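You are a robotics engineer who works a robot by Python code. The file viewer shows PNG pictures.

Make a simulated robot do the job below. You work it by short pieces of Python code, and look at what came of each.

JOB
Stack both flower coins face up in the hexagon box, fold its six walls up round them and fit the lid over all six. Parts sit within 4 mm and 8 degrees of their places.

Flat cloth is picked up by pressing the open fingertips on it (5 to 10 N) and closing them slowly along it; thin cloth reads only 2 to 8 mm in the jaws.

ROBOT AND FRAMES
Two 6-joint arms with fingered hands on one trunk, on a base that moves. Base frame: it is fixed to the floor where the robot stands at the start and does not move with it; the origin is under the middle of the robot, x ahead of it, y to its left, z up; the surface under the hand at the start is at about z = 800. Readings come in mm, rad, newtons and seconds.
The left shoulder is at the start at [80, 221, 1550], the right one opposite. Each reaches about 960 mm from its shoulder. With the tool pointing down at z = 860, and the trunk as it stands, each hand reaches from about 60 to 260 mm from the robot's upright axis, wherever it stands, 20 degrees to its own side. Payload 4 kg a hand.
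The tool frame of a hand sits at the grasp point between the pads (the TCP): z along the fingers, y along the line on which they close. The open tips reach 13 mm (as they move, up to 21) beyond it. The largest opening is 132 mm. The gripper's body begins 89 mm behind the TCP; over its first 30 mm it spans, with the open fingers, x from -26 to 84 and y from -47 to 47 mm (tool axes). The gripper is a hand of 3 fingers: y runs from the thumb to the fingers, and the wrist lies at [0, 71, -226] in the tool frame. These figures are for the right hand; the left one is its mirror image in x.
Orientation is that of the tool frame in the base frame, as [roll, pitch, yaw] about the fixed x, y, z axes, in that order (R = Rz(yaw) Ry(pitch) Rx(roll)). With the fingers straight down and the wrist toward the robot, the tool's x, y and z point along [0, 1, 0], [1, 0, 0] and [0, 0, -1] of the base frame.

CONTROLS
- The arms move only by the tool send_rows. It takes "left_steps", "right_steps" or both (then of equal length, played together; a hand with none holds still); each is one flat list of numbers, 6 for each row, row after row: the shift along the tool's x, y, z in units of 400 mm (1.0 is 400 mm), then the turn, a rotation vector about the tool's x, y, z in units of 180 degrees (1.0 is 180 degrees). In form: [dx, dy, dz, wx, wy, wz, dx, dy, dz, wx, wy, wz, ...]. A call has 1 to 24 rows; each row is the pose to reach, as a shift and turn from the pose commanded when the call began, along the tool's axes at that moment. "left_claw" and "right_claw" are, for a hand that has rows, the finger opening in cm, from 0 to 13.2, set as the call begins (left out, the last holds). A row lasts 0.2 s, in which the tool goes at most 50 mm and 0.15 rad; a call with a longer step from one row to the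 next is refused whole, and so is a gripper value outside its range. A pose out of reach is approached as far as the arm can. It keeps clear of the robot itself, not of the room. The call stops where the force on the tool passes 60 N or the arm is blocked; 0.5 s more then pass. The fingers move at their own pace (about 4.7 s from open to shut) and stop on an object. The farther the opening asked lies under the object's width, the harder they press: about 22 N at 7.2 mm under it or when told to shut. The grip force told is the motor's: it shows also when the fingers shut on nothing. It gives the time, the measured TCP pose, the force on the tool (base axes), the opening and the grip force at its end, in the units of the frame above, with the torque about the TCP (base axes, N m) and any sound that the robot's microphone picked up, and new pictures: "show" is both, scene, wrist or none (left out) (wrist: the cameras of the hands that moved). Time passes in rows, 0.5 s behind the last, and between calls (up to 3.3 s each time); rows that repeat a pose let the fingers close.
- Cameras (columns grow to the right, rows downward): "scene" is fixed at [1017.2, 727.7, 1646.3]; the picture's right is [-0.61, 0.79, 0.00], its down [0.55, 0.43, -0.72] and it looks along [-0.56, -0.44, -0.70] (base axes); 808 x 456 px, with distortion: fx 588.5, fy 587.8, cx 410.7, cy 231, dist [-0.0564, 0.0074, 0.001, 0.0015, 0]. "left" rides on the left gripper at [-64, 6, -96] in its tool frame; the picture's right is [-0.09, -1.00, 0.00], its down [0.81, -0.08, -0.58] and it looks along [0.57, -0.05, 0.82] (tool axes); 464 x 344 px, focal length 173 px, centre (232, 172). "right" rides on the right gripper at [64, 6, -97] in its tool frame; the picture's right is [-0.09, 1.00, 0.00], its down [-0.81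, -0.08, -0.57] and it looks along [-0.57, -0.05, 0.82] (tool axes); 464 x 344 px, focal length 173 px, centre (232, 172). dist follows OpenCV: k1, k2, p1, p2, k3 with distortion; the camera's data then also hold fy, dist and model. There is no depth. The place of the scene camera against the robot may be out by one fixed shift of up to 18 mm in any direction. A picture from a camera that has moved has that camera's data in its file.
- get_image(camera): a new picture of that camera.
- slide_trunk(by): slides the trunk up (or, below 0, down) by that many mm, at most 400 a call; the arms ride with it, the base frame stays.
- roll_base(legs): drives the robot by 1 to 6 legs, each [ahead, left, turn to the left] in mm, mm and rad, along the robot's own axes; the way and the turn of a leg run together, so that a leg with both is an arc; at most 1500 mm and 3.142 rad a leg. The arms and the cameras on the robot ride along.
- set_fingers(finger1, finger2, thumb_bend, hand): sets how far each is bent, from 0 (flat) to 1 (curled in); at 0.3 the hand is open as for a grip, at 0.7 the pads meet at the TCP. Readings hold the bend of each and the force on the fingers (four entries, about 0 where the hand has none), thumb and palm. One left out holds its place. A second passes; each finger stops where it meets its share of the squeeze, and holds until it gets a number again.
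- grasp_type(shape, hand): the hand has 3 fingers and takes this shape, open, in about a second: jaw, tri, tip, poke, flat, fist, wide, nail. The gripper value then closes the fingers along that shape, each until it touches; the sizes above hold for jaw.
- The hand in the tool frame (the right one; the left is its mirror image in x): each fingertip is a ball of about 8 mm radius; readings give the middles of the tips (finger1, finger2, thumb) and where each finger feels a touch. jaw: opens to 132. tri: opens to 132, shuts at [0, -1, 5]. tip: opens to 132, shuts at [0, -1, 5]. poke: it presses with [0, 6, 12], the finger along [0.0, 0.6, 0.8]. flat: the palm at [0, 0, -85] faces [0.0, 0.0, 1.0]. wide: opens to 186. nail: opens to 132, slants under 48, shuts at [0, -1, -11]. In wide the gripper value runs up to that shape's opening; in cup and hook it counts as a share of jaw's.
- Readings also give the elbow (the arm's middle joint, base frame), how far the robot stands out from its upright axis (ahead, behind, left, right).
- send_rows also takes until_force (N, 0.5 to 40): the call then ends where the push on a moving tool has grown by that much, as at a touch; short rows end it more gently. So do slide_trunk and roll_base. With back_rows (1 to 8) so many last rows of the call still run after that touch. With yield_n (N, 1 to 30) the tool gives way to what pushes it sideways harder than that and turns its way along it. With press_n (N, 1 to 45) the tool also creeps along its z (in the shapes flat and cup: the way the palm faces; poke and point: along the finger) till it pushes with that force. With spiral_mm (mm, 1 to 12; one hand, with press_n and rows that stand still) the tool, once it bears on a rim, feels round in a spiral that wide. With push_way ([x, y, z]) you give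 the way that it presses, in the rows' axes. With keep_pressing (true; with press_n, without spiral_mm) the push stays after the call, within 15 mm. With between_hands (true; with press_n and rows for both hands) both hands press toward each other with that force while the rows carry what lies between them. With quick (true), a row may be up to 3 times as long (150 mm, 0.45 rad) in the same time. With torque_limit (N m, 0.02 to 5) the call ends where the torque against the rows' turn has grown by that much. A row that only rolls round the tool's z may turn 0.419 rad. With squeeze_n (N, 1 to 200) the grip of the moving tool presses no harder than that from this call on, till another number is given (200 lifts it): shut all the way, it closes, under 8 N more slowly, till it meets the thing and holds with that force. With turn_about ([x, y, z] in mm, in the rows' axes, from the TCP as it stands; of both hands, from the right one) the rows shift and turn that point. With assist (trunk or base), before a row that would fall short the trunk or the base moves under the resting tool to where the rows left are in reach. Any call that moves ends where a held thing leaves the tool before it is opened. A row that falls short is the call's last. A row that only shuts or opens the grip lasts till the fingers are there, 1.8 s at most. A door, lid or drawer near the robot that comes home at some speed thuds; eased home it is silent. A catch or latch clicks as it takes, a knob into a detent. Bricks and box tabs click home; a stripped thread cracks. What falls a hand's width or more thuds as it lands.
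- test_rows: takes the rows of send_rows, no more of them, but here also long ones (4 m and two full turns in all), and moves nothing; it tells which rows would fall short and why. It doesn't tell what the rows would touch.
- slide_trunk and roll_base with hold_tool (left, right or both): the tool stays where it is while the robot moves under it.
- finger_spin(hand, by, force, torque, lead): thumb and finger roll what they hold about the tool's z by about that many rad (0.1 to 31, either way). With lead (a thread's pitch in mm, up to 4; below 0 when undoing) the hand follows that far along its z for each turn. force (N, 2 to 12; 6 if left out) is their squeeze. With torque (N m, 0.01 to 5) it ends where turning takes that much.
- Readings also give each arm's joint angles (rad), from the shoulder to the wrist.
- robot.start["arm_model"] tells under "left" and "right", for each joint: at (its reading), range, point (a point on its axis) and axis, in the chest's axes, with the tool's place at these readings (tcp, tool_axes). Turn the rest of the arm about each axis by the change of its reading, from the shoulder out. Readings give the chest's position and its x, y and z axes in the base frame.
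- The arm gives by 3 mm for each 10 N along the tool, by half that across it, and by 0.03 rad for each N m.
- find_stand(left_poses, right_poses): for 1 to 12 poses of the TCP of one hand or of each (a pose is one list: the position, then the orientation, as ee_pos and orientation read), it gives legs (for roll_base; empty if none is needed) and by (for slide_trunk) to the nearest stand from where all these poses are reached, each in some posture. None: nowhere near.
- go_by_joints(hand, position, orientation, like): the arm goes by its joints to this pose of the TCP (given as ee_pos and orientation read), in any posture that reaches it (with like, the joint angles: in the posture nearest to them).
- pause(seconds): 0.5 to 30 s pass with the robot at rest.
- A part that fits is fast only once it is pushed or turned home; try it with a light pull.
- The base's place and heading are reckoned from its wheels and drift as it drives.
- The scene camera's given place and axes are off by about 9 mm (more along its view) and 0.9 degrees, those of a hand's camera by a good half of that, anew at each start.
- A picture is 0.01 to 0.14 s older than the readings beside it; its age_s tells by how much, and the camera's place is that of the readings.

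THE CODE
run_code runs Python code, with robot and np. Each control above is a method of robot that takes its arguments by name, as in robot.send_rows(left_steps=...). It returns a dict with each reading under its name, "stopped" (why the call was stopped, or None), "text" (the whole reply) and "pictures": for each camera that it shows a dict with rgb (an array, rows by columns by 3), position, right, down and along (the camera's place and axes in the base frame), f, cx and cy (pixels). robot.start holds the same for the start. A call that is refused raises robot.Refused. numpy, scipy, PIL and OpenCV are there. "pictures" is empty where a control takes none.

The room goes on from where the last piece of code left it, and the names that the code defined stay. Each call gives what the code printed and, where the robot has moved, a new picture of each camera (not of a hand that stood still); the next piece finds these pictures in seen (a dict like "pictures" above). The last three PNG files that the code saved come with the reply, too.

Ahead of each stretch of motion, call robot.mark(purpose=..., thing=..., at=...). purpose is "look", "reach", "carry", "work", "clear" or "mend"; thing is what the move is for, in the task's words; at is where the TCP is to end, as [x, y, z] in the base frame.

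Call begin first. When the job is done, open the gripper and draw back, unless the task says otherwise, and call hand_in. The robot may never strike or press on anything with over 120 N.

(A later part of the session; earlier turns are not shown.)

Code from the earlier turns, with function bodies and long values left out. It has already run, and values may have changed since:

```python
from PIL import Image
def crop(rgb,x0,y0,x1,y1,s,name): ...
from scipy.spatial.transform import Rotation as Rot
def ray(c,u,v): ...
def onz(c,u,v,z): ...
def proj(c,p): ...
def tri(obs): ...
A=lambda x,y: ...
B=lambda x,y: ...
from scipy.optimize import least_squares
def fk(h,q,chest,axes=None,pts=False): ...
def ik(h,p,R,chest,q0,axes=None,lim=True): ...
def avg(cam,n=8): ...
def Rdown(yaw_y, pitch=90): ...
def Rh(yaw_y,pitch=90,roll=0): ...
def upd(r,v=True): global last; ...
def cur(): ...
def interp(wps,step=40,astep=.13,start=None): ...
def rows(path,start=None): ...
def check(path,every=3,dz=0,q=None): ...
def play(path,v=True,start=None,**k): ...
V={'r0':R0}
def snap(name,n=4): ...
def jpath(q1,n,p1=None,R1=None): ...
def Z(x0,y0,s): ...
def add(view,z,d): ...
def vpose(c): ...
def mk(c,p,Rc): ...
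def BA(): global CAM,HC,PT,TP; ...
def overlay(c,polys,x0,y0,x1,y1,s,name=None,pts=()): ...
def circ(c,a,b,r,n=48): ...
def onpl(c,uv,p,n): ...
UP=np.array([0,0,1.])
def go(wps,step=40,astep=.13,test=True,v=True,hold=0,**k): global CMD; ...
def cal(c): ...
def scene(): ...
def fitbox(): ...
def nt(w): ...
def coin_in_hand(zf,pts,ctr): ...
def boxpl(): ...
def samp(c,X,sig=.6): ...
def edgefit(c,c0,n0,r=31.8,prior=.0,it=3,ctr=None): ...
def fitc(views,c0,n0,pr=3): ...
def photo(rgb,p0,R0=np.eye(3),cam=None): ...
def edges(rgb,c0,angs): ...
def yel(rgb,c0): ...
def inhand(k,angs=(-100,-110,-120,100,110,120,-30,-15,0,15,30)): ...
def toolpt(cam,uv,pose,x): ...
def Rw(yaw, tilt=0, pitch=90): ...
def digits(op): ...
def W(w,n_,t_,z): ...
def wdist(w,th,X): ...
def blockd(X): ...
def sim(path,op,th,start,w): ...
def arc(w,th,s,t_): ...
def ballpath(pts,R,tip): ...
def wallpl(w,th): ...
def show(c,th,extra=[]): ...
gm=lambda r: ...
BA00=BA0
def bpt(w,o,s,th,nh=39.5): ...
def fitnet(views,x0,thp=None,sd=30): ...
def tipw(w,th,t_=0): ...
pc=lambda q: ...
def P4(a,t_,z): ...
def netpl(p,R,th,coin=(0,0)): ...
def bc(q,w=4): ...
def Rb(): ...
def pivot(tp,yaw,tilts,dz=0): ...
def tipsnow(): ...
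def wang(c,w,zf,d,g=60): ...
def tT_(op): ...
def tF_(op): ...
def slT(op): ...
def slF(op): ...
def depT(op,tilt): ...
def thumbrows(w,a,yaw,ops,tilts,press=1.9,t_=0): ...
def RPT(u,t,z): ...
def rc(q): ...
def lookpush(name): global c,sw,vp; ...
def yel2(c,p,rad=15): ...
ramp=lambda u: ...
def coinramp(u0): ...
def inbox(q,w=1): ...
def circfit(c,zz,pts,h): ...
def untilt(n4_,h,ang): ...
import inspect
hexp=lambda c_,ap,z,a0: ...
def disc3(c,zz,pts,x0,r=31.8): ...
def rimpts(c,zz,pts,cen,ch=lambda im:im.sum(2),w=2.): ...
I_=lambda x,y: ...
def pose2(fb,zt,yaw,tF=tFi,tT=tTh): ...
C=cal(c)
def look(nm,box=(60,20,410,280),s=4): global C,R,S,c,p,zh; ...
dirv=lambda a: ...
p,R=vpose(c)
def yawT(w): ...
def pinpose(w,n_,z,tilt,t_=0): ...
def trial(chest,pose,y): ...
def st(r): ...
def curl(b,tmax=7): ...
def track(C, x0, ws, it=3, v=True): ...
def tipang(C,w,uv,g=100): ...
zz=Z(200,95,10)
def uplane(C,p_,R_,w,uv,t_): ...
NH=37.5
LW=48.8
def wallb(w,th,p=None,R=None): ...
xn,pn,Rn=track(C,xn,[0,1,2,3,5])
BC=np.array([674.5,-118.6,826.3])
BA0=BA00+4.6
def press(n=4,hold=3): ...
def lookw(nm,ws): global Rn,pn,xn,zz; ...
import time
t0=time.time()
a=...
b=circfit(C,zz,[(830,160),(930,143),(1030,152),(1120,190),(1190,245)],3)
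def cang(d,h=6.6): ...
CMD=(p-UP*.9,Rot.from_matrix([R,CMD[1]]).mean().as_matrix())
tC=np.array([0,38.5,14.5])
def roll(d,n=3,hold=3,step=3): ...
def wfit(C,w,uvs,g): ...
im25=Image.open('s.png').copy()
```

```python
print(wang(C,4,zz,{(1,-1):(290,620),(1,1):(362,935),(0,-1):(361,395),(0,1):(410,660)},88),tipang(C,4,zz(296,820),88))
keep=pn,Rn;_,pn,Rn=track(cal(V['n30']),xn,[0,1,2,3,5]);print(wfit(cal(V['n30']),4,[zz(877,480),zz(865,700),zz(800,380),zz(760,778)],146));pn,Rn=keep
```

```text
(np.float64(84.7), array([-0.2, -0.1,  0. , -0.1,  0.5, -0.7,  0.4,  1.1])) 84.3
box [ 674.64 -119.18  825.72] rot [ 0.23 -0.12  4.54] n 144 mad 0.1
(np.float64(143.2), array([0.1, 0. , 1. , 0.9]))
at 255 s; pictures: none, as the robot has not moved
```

```python
def rebase(dz=-1.1):
    global CMD;CMD=(p+UP*dz,Rot.from_matrix([R,CMD[1]]).mean().as_matrix())
def go2(wps,**k):
    r=go(wps,v=False,**k)
    if r['stopped']:
        print(r['stopped'])
        if 'held thing' in r['stopped']:
            i=int(np.argmin([np.linalg.norm(w_[0]-CMD[0]) for w_ in wps]));r=go(wps[min(i+1,len(wps)-1):] if np.linalg.norm(wps[i][0]-CMD[0])<3 else wps[i:],v=False,**k)
    return r
rebase();tP=np.array([0,37.3,5.8]);tC=tP+[0,0,8.7]
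robot.mark(purpose='work',thing='wall of the hexagon box',at=pinpose(4,-23,841,2)[0].tolist())
r=go2([(CMD[0]+UP*6,None),pinpose(4,-23,845,5,3)+(8,),pinpose(4,-23,842.5,5,3)])
r=press();r=curl(.755,1);lookw('n32',[0,1,2,3,5])
```

```text
read-cmd [-0.01 -0.33  0.17] [ 0.03 -0.03  0.23]
  read-cmd [ 0.59 -0.73 -1.33] [ 0.23 -0.23  0.29]
257.2 F [0.0, 4.0, 0.0, 0.0, 0.0, 0.1] mean [-0.24, 0.06, 2.38] bend [0.53, 0.52, 0.51] thumb [0.1, -39.3, 4.3] f1 [11.5, 36.9, 6.1] z [667.4, -131.0, 850.2] 4 None
258.3 F [0.0, 3.9, 0.0, 0.0, 0.4, 0.1] mean [-0.25, 0.53, 3.9] bend [0.53, 0.52, 0.75] thumb [0.3, -2.9, 0.5] f1 [11.5, 36.9, 6.1] z [667.3, -131.2, 850.2] None None
vpose-cmd [ 0.37 -1.13 -2.05]
[ 22.05   7.6  840.38] [ 22.19 -16.6  840.86] [-17.11  -3.78 849.22] box [ 674.74 -120.09  825.97] rot [ 0.27 -0.06  4.49] n 134 mad 0.1
at 258 s; pictures: scene, right, s.png, h.png
```

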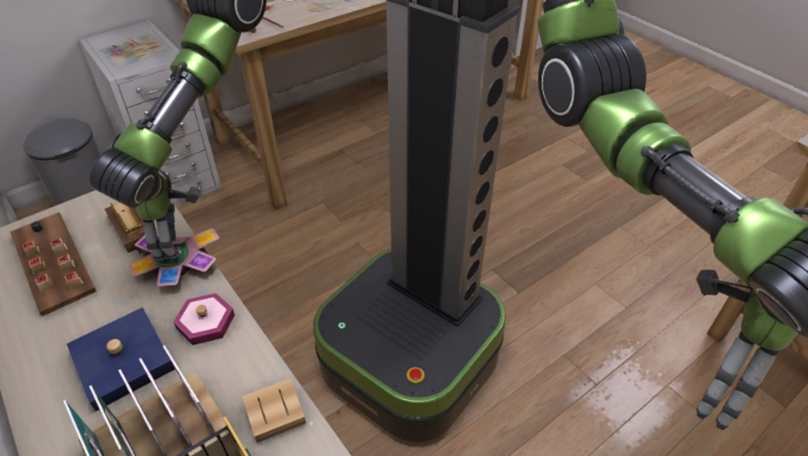

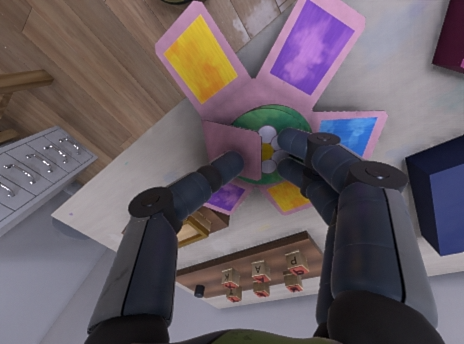

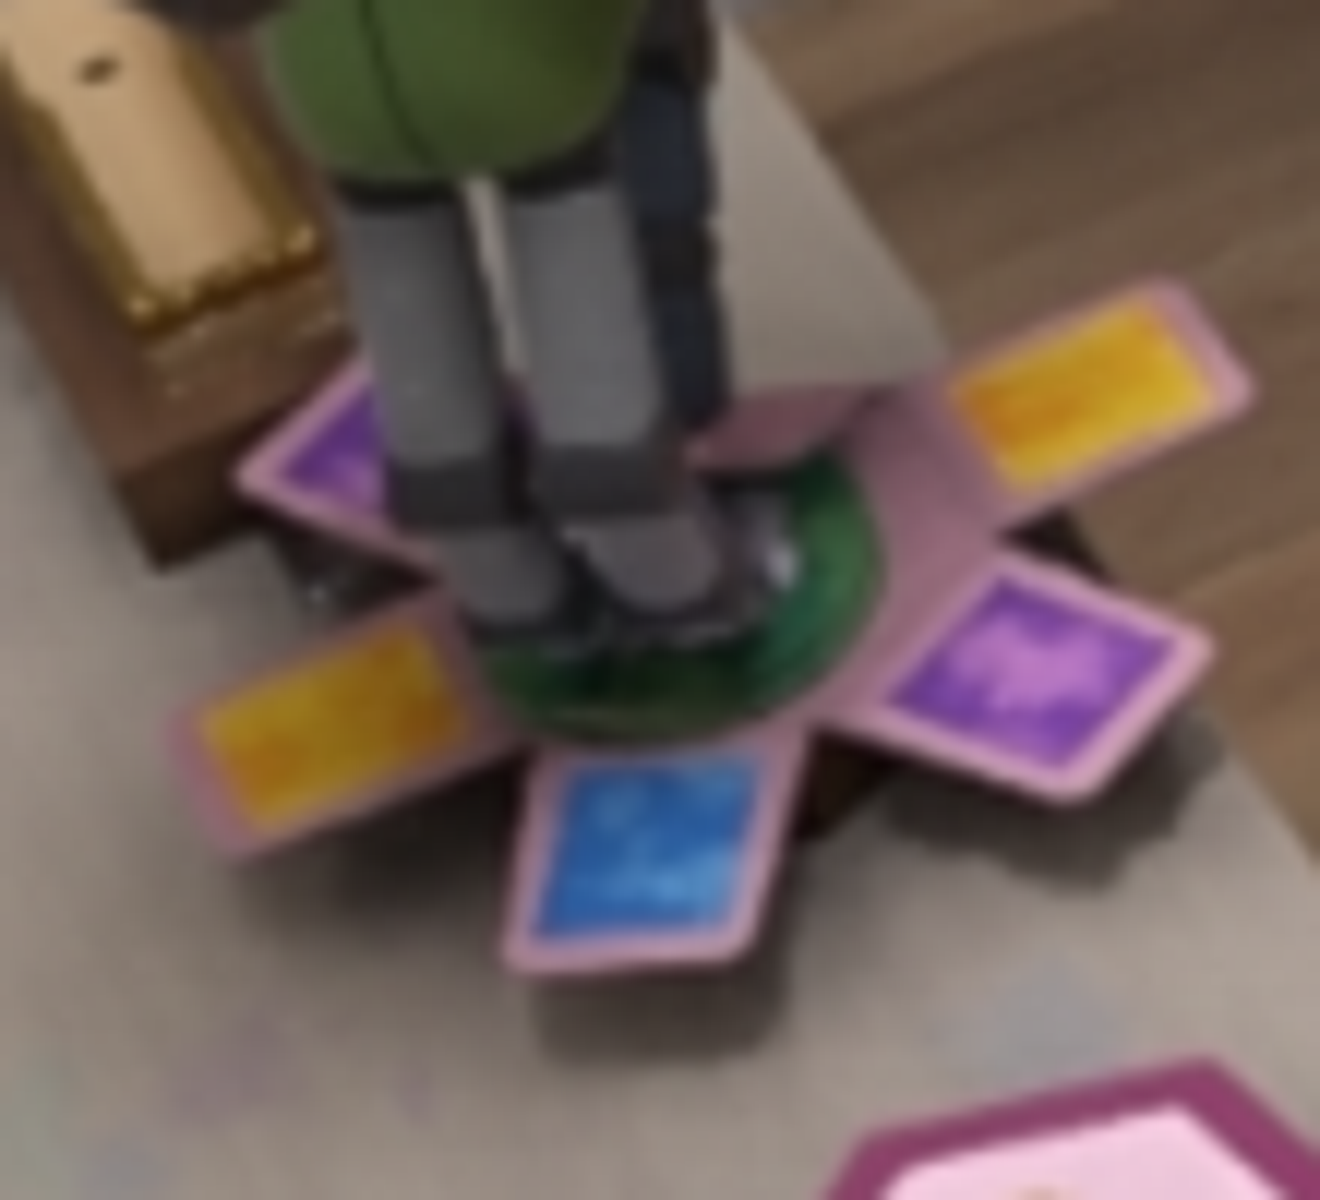

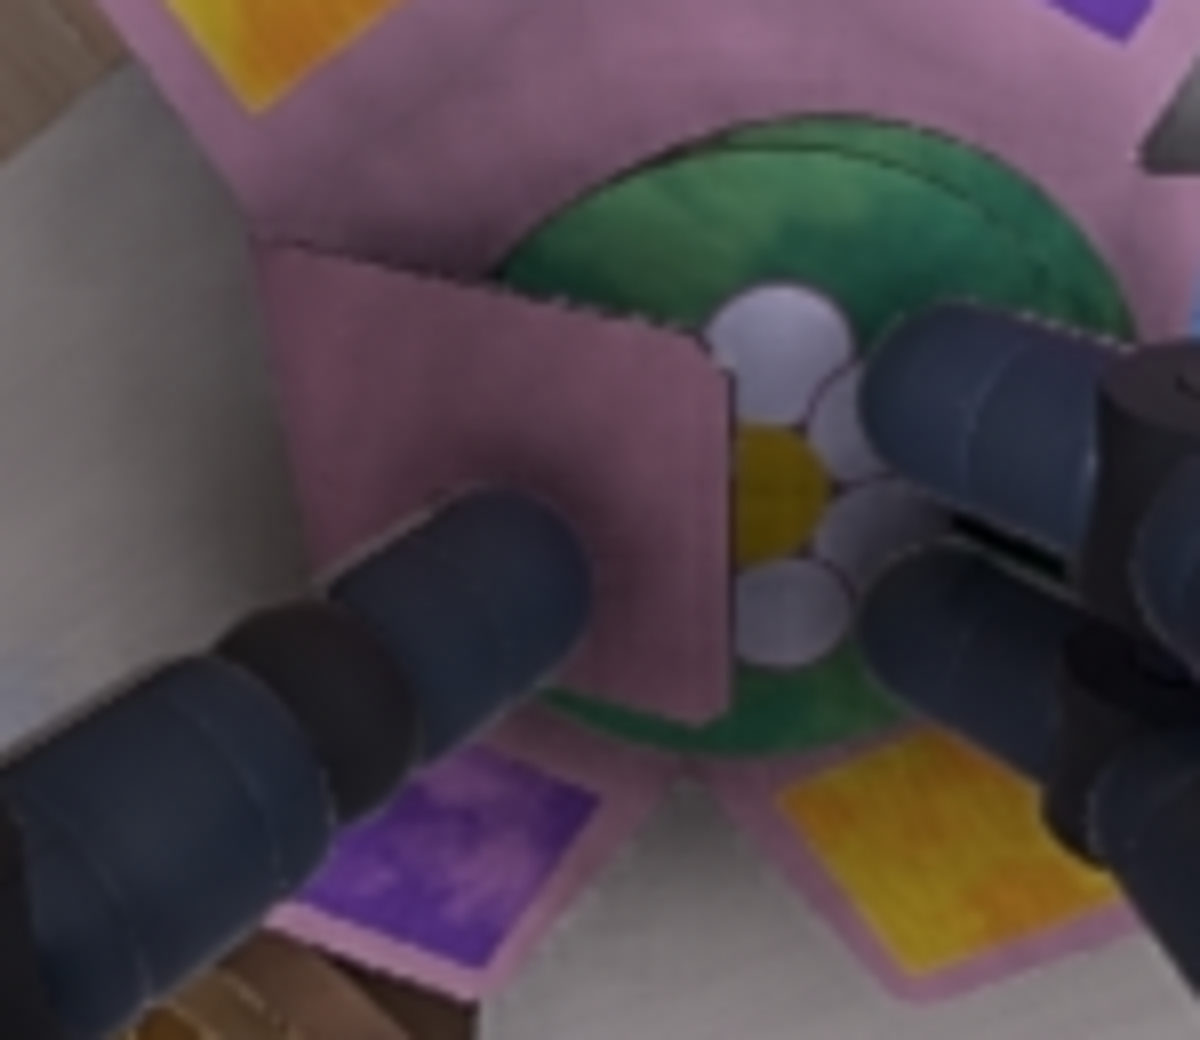

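```python
print(wfit(C,4,[zz(732,420),zz(732,660),zz(660,326),zz(660,716)],148))
rebase();r=roll(-6,5.5,2);lookw('n33',[0,1,2,3,5])
```

```text
(np.float64(148.4), array([0.4, 0.3, 0.5, 0.2]))
  read-cmd [-1.3   1.55  3.08] [-0.19  0.33  0.11]
259.9 F [0.0, 0.8, 0.1, 0.0, 2.3, 0.1] mean [-0.14, -0.33, 3.68] bend [0.53, 0.52, 0.74] thumb [0.2, -4.3, 1.7] f1 [11.5, 36.9, 6.1] z [664.7, -131.0, 847.6] 5.5 None
vpose-cmd [-1.01  1.09  2.17]
[ 21.14   9.1  841.09] [ 21.75 -13.6  840.15] [-20.06  -2.4  844.94] box [ 674.98 -118.12  825.51] rot [ 0.25 -0.1   4.46] n 135 mad 0.07
at 260 s; pictures: scene, right, s.png, h.png
```

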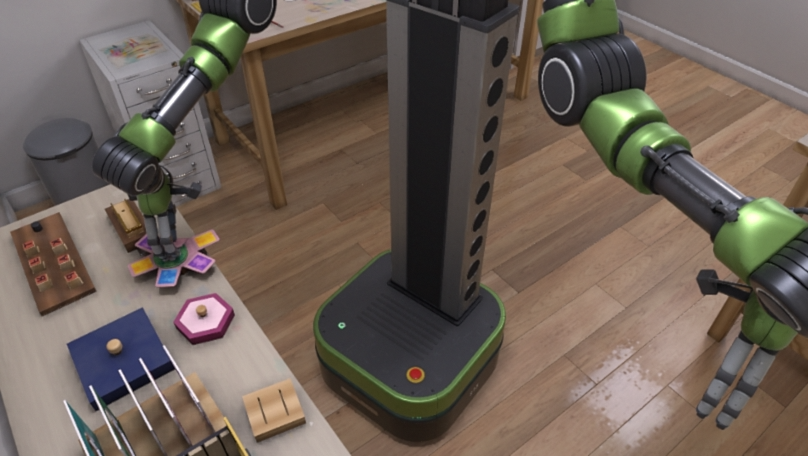

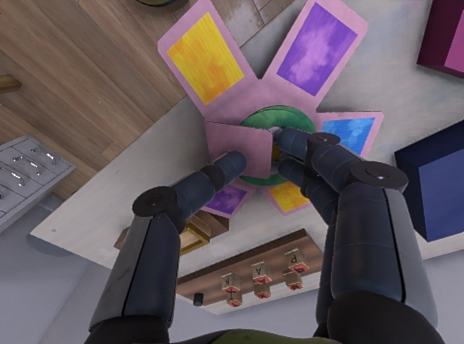

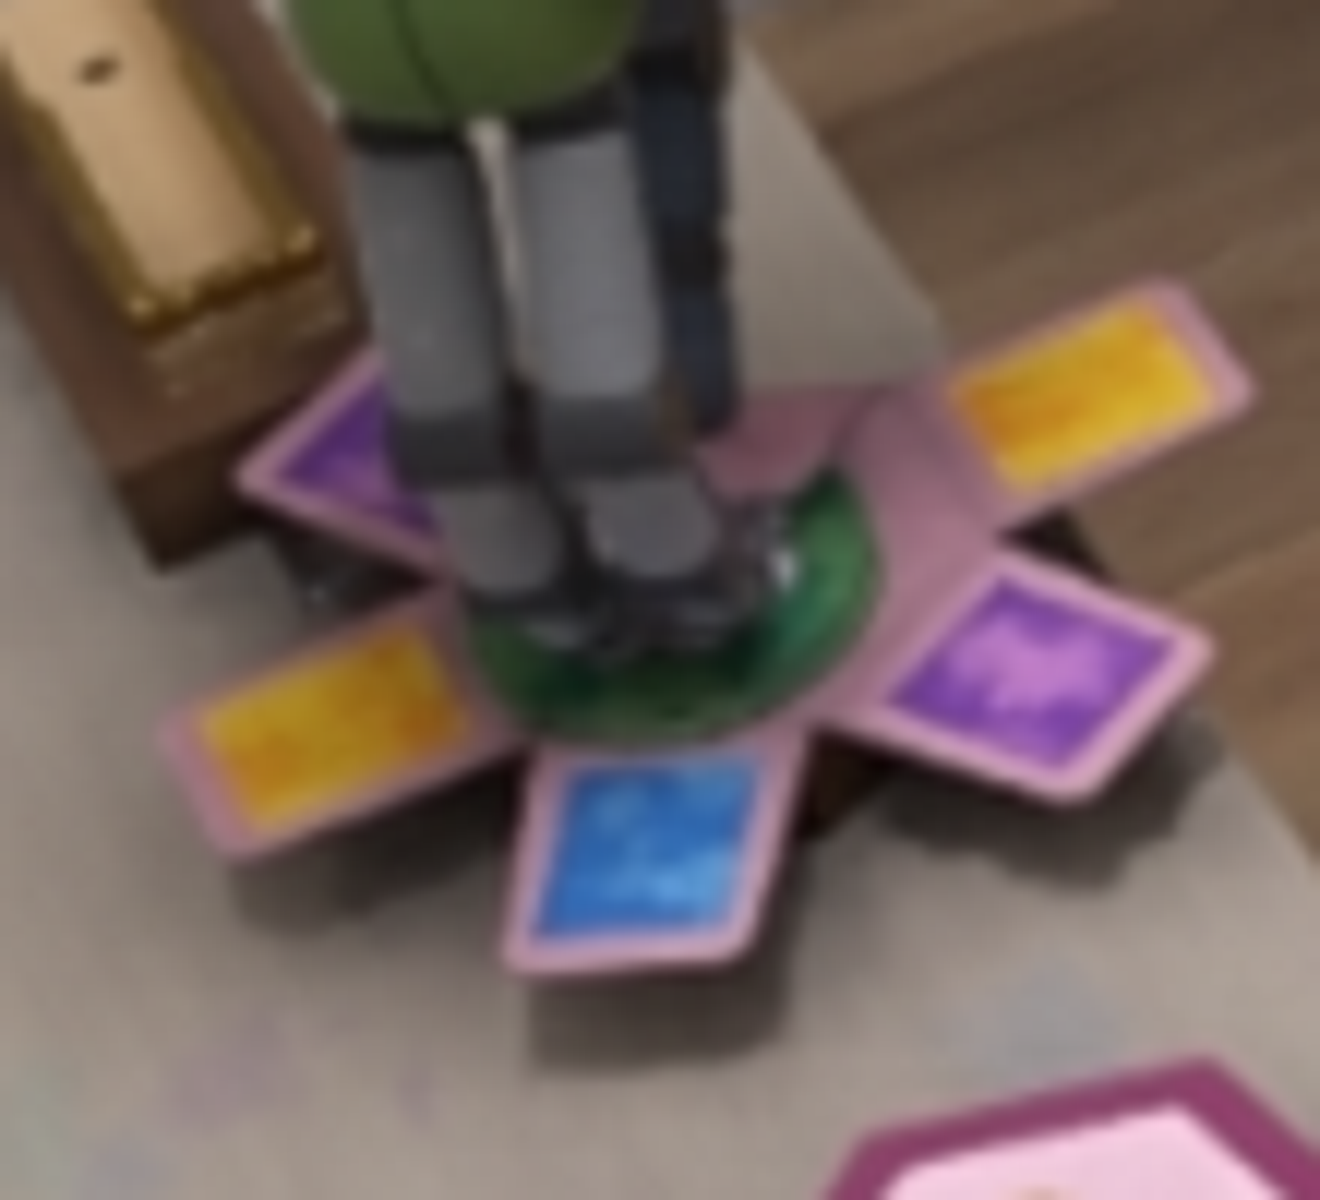

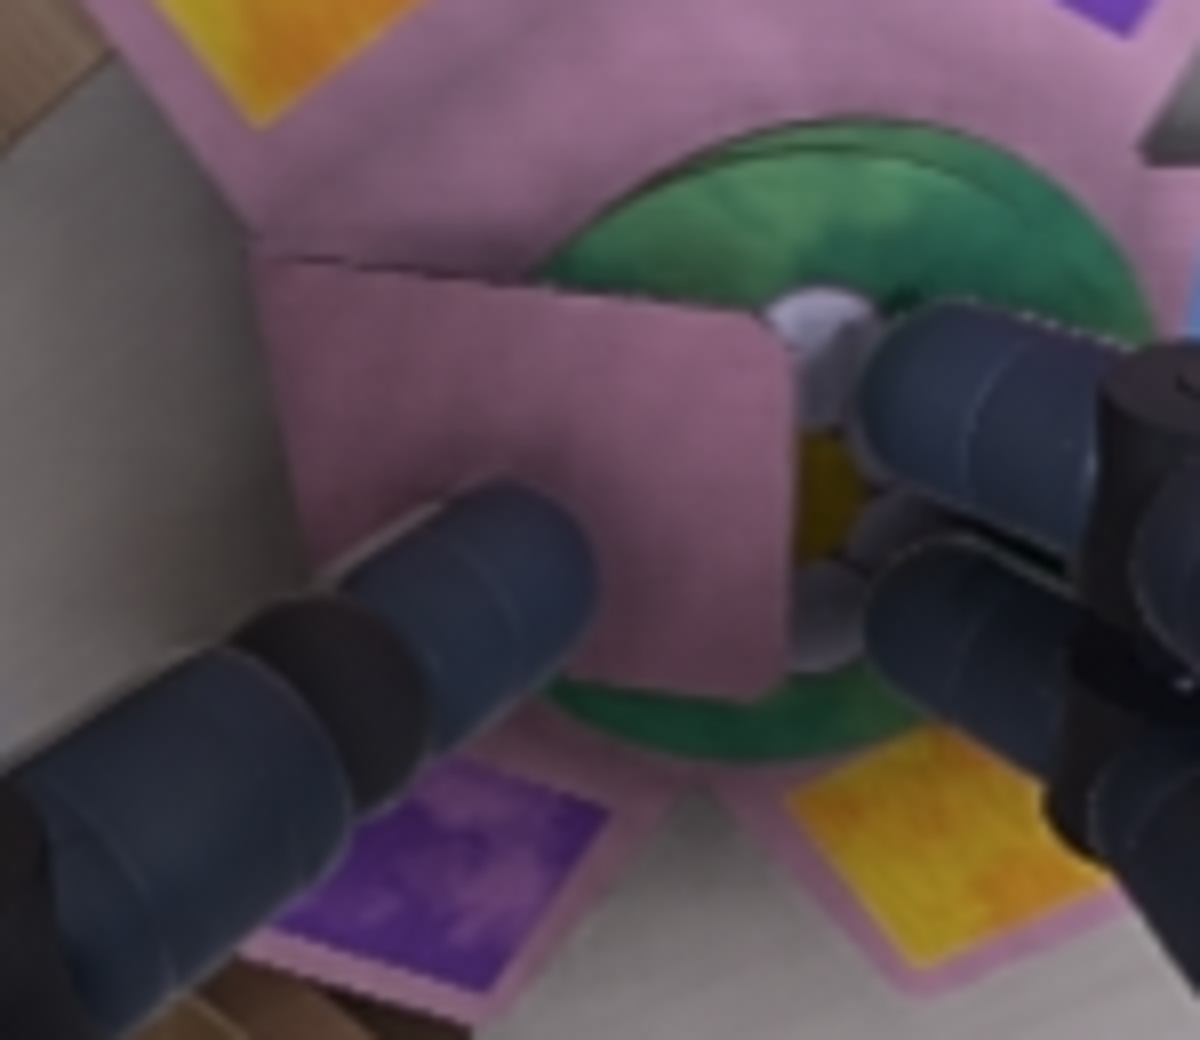

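```python
print(wfit(C,4,[zz(797,400),zz(789,640),zz(720,310),zz(700,697)],152))
r=st(upd(robot.pause(seconds=6),False));lookw('n34',[0,1,2,3,5]);crop(C['rgb'],170,90,320,220,8,'s.png');im25=Image.open('s.png').copy()
r=curl(.52,.1);lookw('n35',[0,1,2,3,5]);im25.save('s.png')
```

```text
(np.float64(154.1), array([0.6, 0.6, 0.5, 0.3]))
266.3 F [0.0, 3.5, 0.1, 0.1, 1.0, 0.1] mean [-0.23, 0.04, 4.89] bend [0.52, 0.51, 0.78] thumb [-0.1, 2.4, -1.6] f1 [11.5, 36.9, 6.1] z [665.2, -132.3, 846.2] 5.5 None
vpose-cmd [-0.39  0.45  1.81]
[ 21.16   8.22 840.91] [ 22.67 -15.08 840.78] [-13.41  -3.57 847.98] box [ 676.55 -117.99  826.85] rot [ 0.19 -0.09  2.73] n 133 mad 0.09
267.6 F [1.5, 4.3, 0.1, 0.1, 0.0, 0.0] mean [-0.19, 0.09, 4.65] bend [0.53, 0.51, 0.53] thumb [0.0, -37.9, 4.1] f1 [11.5, 36.9, 6.1] z [665.4, -132.2, 845.7] None None
vpose-cmd [-0.5   0.58  0.88]
[ 21.18   8.4  840.05] [ 22.7  -14.89 839.9 ] [-53.59  -3.47 840.58] box [ 676.26 -117.96  826.37] rot [ 0.14 -0.11  2.7 ] n 142 mad 0.09
at 268 s; pictures: scene, right, h.png, s.png
```

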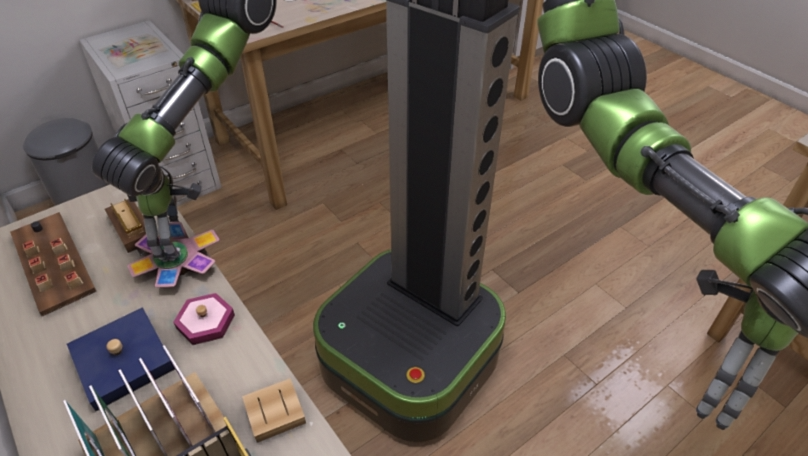

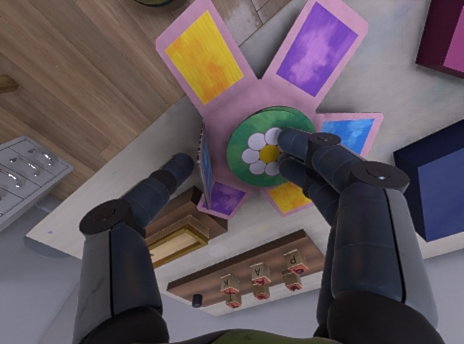

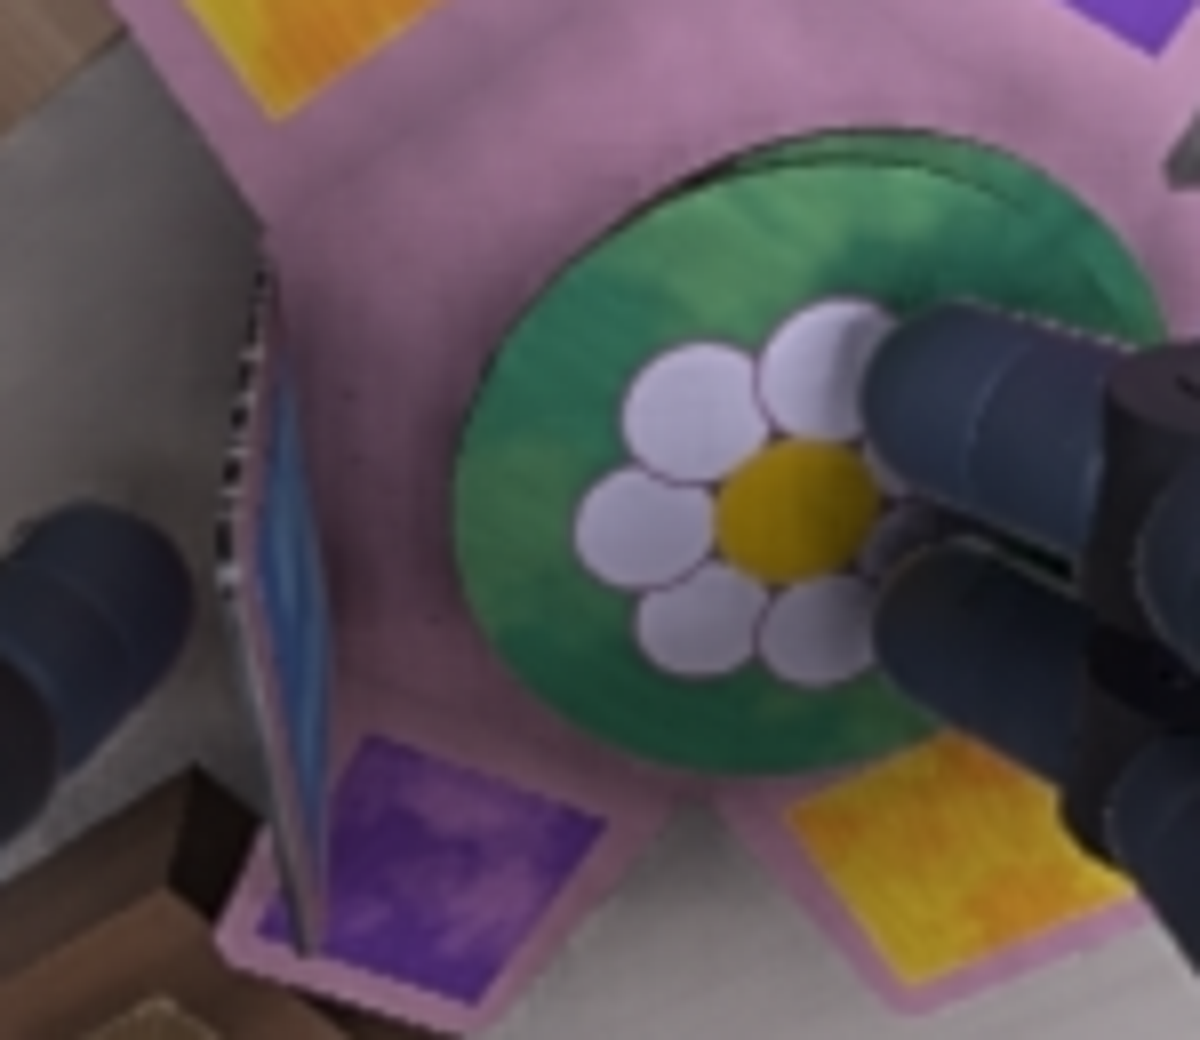

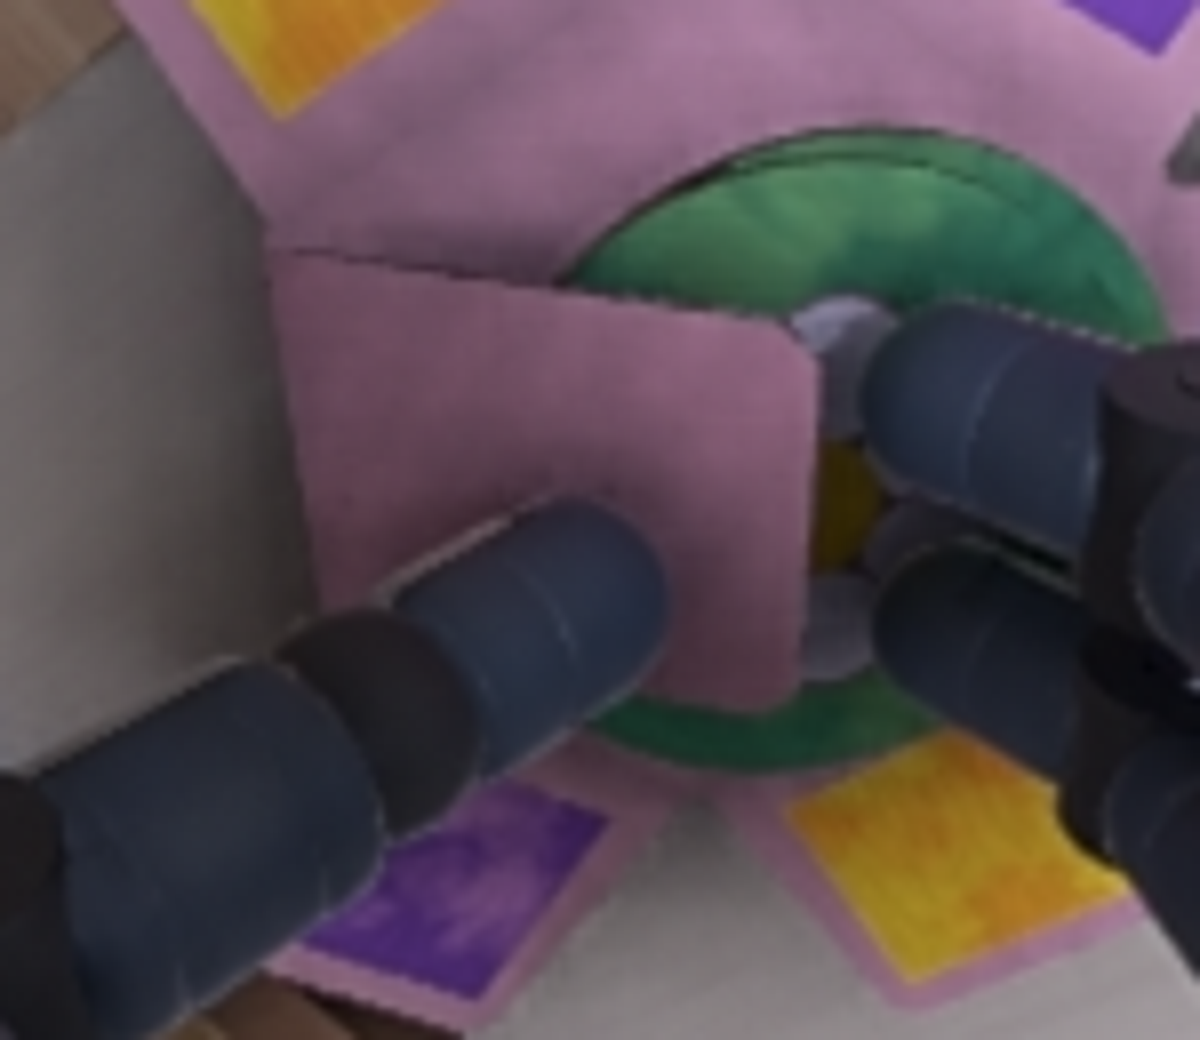

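```python
print(tipang(C,4,zz(268,780),88),wfit(C,4,[zz(243,650),zz(290,890)],89))
def coins(C,zz,topp,lowp):
    a=circfit(C,zz,topp,6);b=circfit(C,zz,lowp,3);print('top',a,'low',b)
    for nm,q in(('top',a[0]),('low',b[0])): print(nm,'room per wall',[round(-(q[0]*np.cos(np.radians(60*(w-1)))+q[1]*np.sin(np.radians(60*(w-1)))),1) for w in range(6)])
    return a[0],b[0]
ct,cl=coins(C,zz,[(453,510),(480,390),(560,278),(690,192),(860,160),(980,185),(1050,240),(490,640),(590,735),(750,777),(880,760)],[(790,141),(880,128),(980,143),(1070,190),(1140,270),(1168,330)])
print(inbox(onpl(C,zz(797,511),pn+Rn[:,2]*6,Rn[:,2])))
keep=pn,Rn;_,pn,Rn=track(cal(V['n34']),xn,[0,1,2,3,5]);print(wfit(cal(V['n34']),4,[zz(820,400),zz(803,660),zz(720,313),zz(700,706)],153));pn,Rn=keep
```

```text
92.7 (np.float64(92.8), array([0.2, 0.2]))
top (array([ 7.85, -4.82]), array([ 0.01, -0.02,  0.  ,  0.17,  0.27,  0.27, -0.6 , -0.1 , -0.12,  0.01,  0.35])) low (array([11.03, -3.2 ]), array([-0.1 ,  0.12,  0.08, -0.08, -0.16,  0.13]))
top room per wall [np.float64(-8.1), np.float64(-7.9), np.float64(0.3), np.float64(8.1), np.float64(7.9), np.float64(-0.3)]
low room per wall [np.float64(-8.3), np.float64(-11.0), np.float64(-2.7), np.float64(8.3), np.float64(11.0), np.float64(2.7)]
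[ 7.98 -4.56  6.  ]
box [ 676.57 -117.98  826.83] rot [ 0.17 -0.1   2.69] n 133 mad 0.09
(np.float64(153.9), array([0.9, 0.5, 0.5, 0.3]))
at 268 s; pictures: none, as the robot has not moved
```

```python
z4=Z(60,20,4)
for nm,pts in[('n17',[(346,594),(300,655),(112,815)]),('n7',[(468,580),(392,652),(157,800)]),('n11',[(580,568),(493,637),(263,755)]),('n19',[(683,562),(595,625),(368,725)])]:
    Ci=cal(V[nm]);pi_,Ri=vpose(V[nm]);q=[Ri.T@(onpl(Ci,z4(*u),pi_+Ri[:,0]*x_,Ri[:,0])-pi_) for u,x_ in zip(pts,(0,8.5,10.5))]
    print(nm,V[nm]['tips'][2],[a[1:].round(1).tolist() for a in q],np.degrees(np.arctan2(*(q[0]-q[1])[1:])).round(),np.degrees(np.arctan2(*(q[1]-q[2])[1:])).round(),np.linalg.norm((q[0]-q[1])[1:]).round(1),np.linalg.norm((q[2]-q[1])[1:]).round(1))
ims=[np.array(Image.fromarray((255*(V[nm]['rgb'][140:260,50:260]/255.)**.6).astype(np.uint8)).resize((840,480),Image.BICUBIC)) for nm in('n17','n7','n11','n19')]
Image.fromarray(np.vstack([np.hstack(ims[:2]),np.hstack(ims[2:])])).save('h.png')
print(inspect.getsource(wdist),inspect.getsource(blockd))
```

```text
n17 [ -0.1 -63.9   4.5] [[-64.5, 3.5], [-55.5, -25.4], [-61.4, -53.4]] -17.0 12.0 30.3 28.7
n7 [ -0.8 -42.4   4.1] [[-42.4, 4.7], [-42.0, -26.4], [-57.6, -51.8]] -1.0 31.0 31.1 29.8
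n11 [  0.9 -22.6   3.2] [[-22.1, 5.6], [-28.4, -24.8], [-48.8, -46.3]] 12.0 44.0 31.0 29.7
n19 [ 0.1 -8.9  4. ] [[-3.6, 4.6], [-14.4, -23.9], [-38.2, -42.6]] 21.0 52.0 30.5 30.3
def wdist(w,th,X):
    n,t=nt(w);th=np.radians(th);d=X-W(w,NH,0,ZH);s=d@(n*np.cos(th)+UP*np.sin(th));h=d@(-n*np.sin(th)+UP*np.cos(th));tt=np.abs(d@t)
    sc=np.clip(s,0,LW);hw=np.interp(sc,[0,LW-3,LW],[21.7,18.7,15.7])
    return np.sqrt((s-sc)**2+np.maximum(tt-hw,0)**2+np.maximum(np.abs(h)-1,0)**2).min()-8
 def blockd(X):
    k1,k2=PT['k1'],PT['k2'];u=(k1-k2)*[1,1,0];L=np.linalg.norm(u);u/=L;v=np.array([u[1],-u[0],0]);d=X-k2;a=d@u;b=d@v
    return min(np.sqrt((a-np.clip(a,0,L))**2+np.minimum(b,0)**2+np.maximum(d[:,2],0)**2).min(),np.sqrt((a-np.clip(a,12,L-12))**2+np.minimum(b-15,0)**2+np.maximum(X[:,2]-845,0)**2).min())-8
at 268 s; pictures: h.png
```

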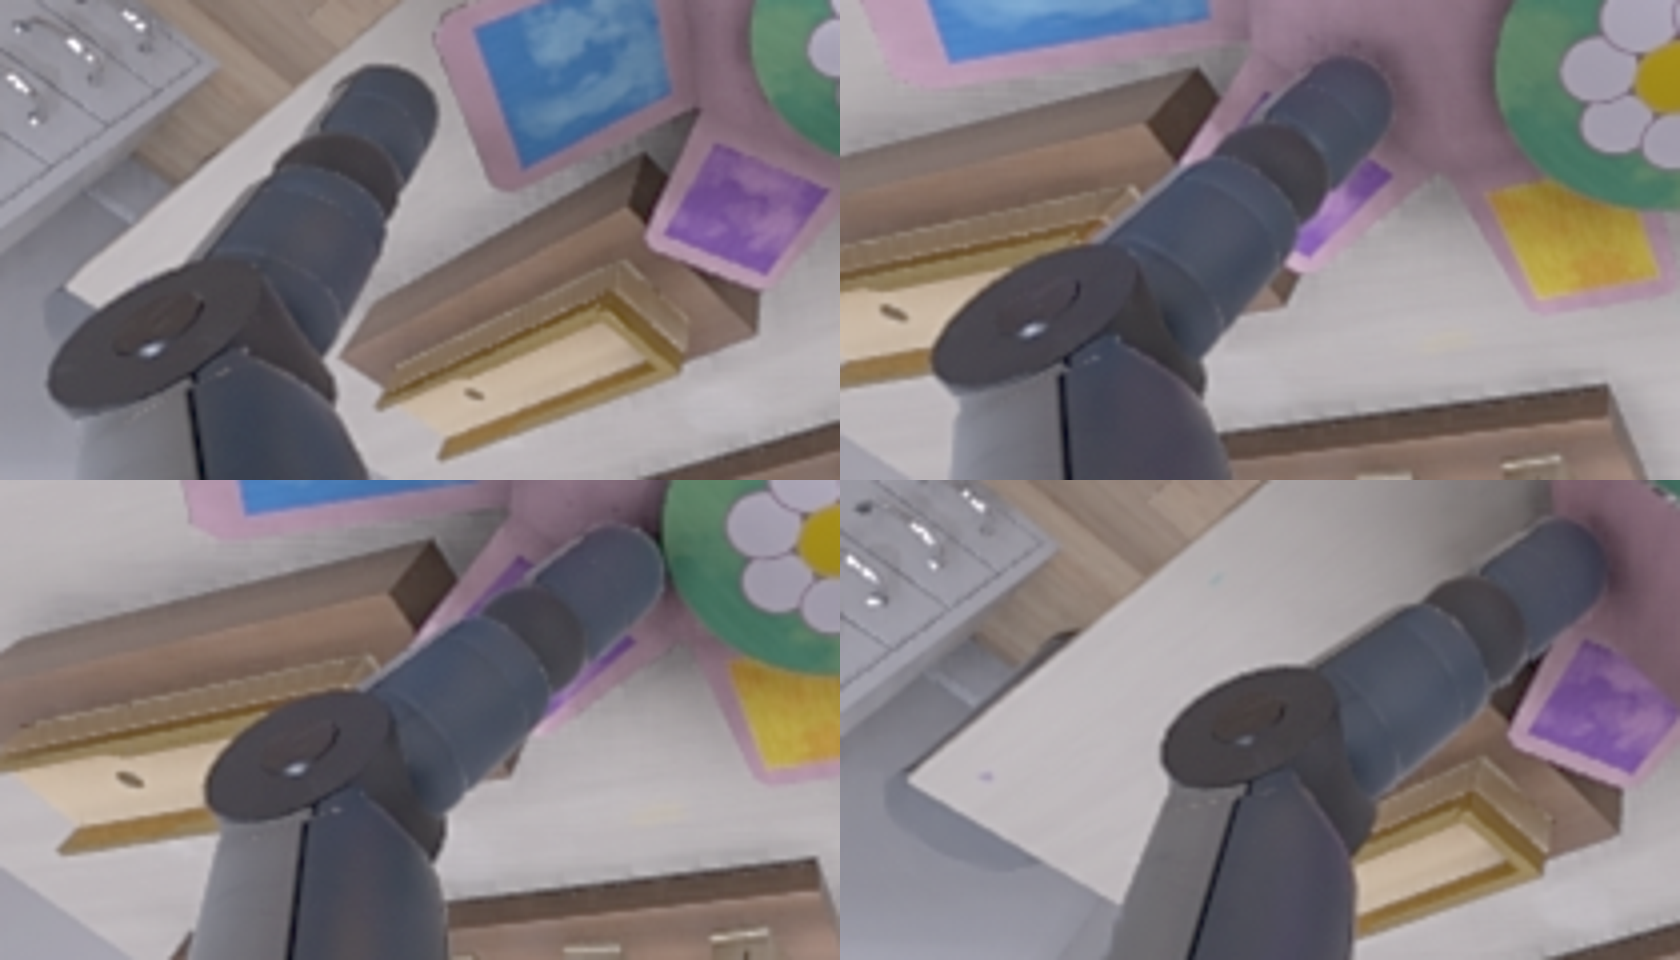

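```python
FY=np.array([[-7,-7,15,-9,36,-36],[8.8,5,28,-6,45,-40],[30.7,5,44.1,-12.3,51.7,-45.9],[36.4,5,49.5,-13,53.4,-46.6],[46.4,5,55.8,-15,55.3,-47.6],[51,5,58.5,-15.7,56.8,-49.5],[74,5,68.2,-17,55.5,-50]])
TY=np.array([[-75.2,4.2,-58,-50],[-64,4,-61,-52],[-42.4,4.2,-58.5,-50],[-31.5,4.2,-54,-47],[-22,4,-49,-45],[-3.6,3,-38,-42],[2,-1,-36,-41]])
def dig(yF,yT):
    f=[np.interp(yF,FY[:,0],FY[:,i]) for i in range(6)];t=[np.interp(yT,TY[:,0],TY[:,i]) for i in range(4)];o=[];seg=lambda a,b,n:list(np.linspace(a,b,n))
    for x in(12,-12): o+=seg([x,f[0],f[1],8],[x,f[2],f[3],9],8)+seg([x,f[2],f[3],9.5],[x,f[4],f[5],11],11)+seg([x,f[4],f[5],12],[x,38,-95,12],8)
    o+=seg([0,t[0],t[1],8],[0,t[2],t[3],10.5],20)+seg([0,t[2],t[3],12],[0,-35,-95,12],8)
    return np.array(o)
def wd(w,th,X):
    n,t=nt(w);th=np.radians(th);d=X-W(w,NH,0,BC[2]-.6);s=d@(n*np.cos(th)+UP*np.sin(th));h=d@(-n*np.sin(th)+UP*np.cos(th));tt=np.abs(d@t)
    sc=np.clip(s,0,LW);hw=np.interp(sc,[0,LW-3,LW],[21.7,18.7,15.7]);return np.sqrt((s-sc)**2+np.maximum(tt-hw,0)**2+np.maximum(np.abs(h)-.7,0)**2)
def clear(wps,yF,yT,TH,start=None):
    D=dig(yF,yT);s0=start or CMD
    for i,w_ in enumerate(wps):
        c_=np.full(6,99.);bl=99;zl=999;cz=99
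        for p_,R_ in interp([w_[:2]],2,.02,s0):
            X=p_+D[:,:3]@R_.T
            c_=np.minimum(c_,[(wd(k,TH[k],X)-D[:,3]).min() for k in range(6)]);bl=min(bl,blockd(X)-1.5);zl=min(zl,(X[:,2]-D[:,3]).min()-800.7)
            m=np.linalg.norm((X-BC)[:,:2],axis=1)<48
            if m.any():cz=min(cz,(X[m,2]-D[m,3]).min()-BC[2]-6)
        s0=(p_,R_);print(i,'walls',c_.round(1),'block',round(bl),'table',round(zl,1),'coin',round(cz,1))
def setbox():
    global BC,BA0;BC=np.array([pn[0],pn[1],826.3]);BA0=BA00+np.degrees(xn[5])
setbox();rebase();TH=[0,0,0,0,92.7,0];xn[10]=92.7
def yawF(w): return (BA0+60*w+150)%360-150
def fpose(w,n_,z,tilt,t_=0,yF=38): R=Rw(yawF(w),tilt);return W(w,n_,t_,BC[2]+z)-R@np.array([0,yF,5.]),R
def tpose(w,n_,z,tilt,t_=0,yT=-38): R=Rw(yawF(w),tilt);return W(w,n_,t_,BC[2]+z)-R@np.array([0,yT,4.1]),R
wpsA=[(CMD[0]+UP*9,None)]+[(W(4,-12+8*u,0,850+3*u)-Rw(44+118*u,0)@tP,Rw(44+118*u,0)) for u in(.2,.4,.6,.8,1)]+[fpose(3,60,22,2,-6)]
wpsB=[fpose(3,97,12,8,-6),fpose(3,98,1,14,-6),fpose(3,95,-7,19,-6),fpose(3,86.5,-11,21,-6)]
clear(wpsA+wpsB,37.5,-38,TH);print(bc(wpsB[-1][0]+wpsB[-1][1]@[0,-38,4.1],3))
path=interp(wpsA+wpsB,40,.13,CMD);print(len(path));check(path,3);print(robot.test_rows(right_steps=rows(path[::2],CMD))['text'][:400])
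```

```text
0 walls [13.7 14.9 16.3 26.9  9.8 20.7] block 45 table 32.5 coin 1.5
1 walls [19.5 20.4 21.6 31.6 10.4 21.1] block 27 table 39.8 coin 8.8
2 walls [24.3 24.1 27.7 31.4 16.1 18.1] block 23 table 42.7 coin 11.1
3 walls [25.8 23.9 32.  31.8 23.3 18.4] block 24 table 43.3 coin 11.7
4 walls [20.3 24.3 30.4 33.5 17.1 19.4] block 34 table 43.9 coin 12.3
5 walls [19.7 25.5 29.1 36.3 11.9 32.1] block 53 table 44.5 coin 12.9
6 walls [18.3 23.1 16.2 13.9  3.6 29.4] block 71 table 39.6 coin 9.3
7 walls [26.5 27.7 23.4  6.2 21.9 35.7] block 83 table 29.7 coin 9.4
8 walls [55.9 40.9 20.4  3.3 19.9 50.4] block 90 table 18.7 coin 6.2
9 walls [55.6 39.7 19.6  1.7 19.6 49.4] block 89 table 10.8 coin 4.5
10 walls [47.9 35.6 20.  -0.5 20.  45.4] block 86 table 6.8 coin 3.0
[ 15.87  -6.   843.38]
27
0 [ 666. -132.  853.] [-0.14  0.35  0.    0.88 -0.39 -1.79 -0.61] 0.0
3 [ 669. -142.  856.] [-0.16  0.31  0.    0.95 -0.54 -1.7  -0.87] 0.0
6 [ 677. -147.  857.] [-0.17  0.27  0.    1.01 -0.65 -1.56 -1.12] 0.0
9 [ 687. -149.  857.] [-0.17  0.23  0.    1.06 -0.71 -1.39 -1.36] 0.0
12 [ 697. -147.  858.] [-0.17  0.19  0.    1.11 -0.73 -1.2  -1.6 ] 0.0
15 [ 706. -141.  858.] [-0.16  0.16  0.    1.16 -0.68 -1.   -1.88] 0.0
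18 [ 711. -133.  858.] [-0.14  0.13  0.    1.2  -0.56 -0.83 -2.21] 0.0
21 [ 686. -116.  857.] [-0.16  0.04  0.    1.3  -0.46 -0.74 -2.43] 0.0
24 [619. -93. 841.] [-0.36 -0.19  0.    1.42 -0.97 -0.65 -1.85] 0.0
26 [628. -96. 834.] [-0.39 -0.19  0.    1.33 -1.28 -0.63 -1.54] 0.0
every row is in reach
right fingertips at the last pose, as now bent (base frame): [[593.0, -97.0, 814.0], [598.0, -74.0, 813.0], [662.0, -107.0, 843.0]]
at 268 s; pictures: scene
```

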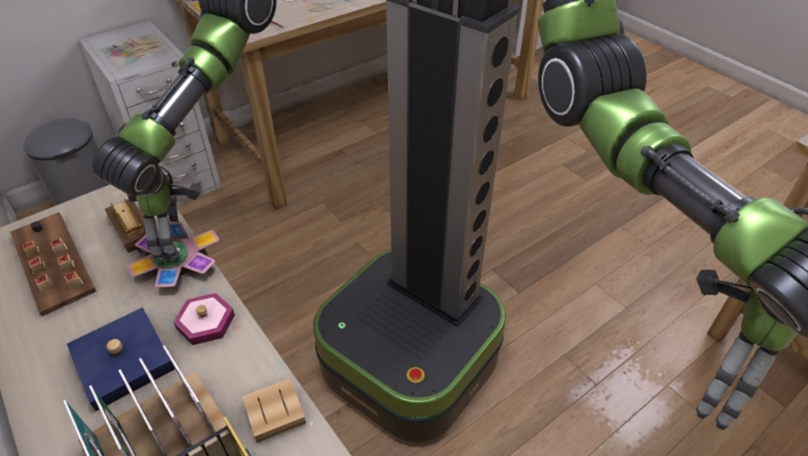

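```python
wpsA=[(CMD[0]+UP*9,None)]+[(W(4,-12+8*u,0,850+3*u)-Rw(44+118*u,0)@tP,Rw(44+118*u,0)) for u in(.2,.4,.6,.8)]+[fpose(3,15,25,0,-8),fpose(3,60,22,2,-9),fpose(3,97,12,8,-4)]
robot.mark(purpose='reach',thing='wall of the hexagon box',at=fpose(3,86.5,-11,21,-4)[0].tolist())
r=go2(wpsA,astep=.145)
def lookb(nm,ws,box=(60,20,410,280)):
    global xn,pn,Rn
    look(nm,box);xn,pn,Rn=track(C,xn,ws,4);overlay(C,[wallb(w,xn[6+w]) for w in range(6)],*box,4,'h.png')
lookb('o1',[0,1,2,3,5])
```

```text
read-cmd [0. 0. 0.] [0. 0. 0.]
stopped in row 3 (right hand): the held thing left the tool; the commanded pose is now the measured one
  read-cmd [ 1.26 -1.27  2.26] [-0.15  0.11  0.11]
vpose-cmd [ 0.56 -0.89  1.93]
[-54.63  78.09 839.36] [-35.47  91.49 838.32] [ -6.99  19.31 851.48] box [ 678.62 -117.03  826.57] rot [-0.08 -0.26  2.63] n 152 mad 0.11
at 273 s; pictures: scene, right, s.png, h.png
```

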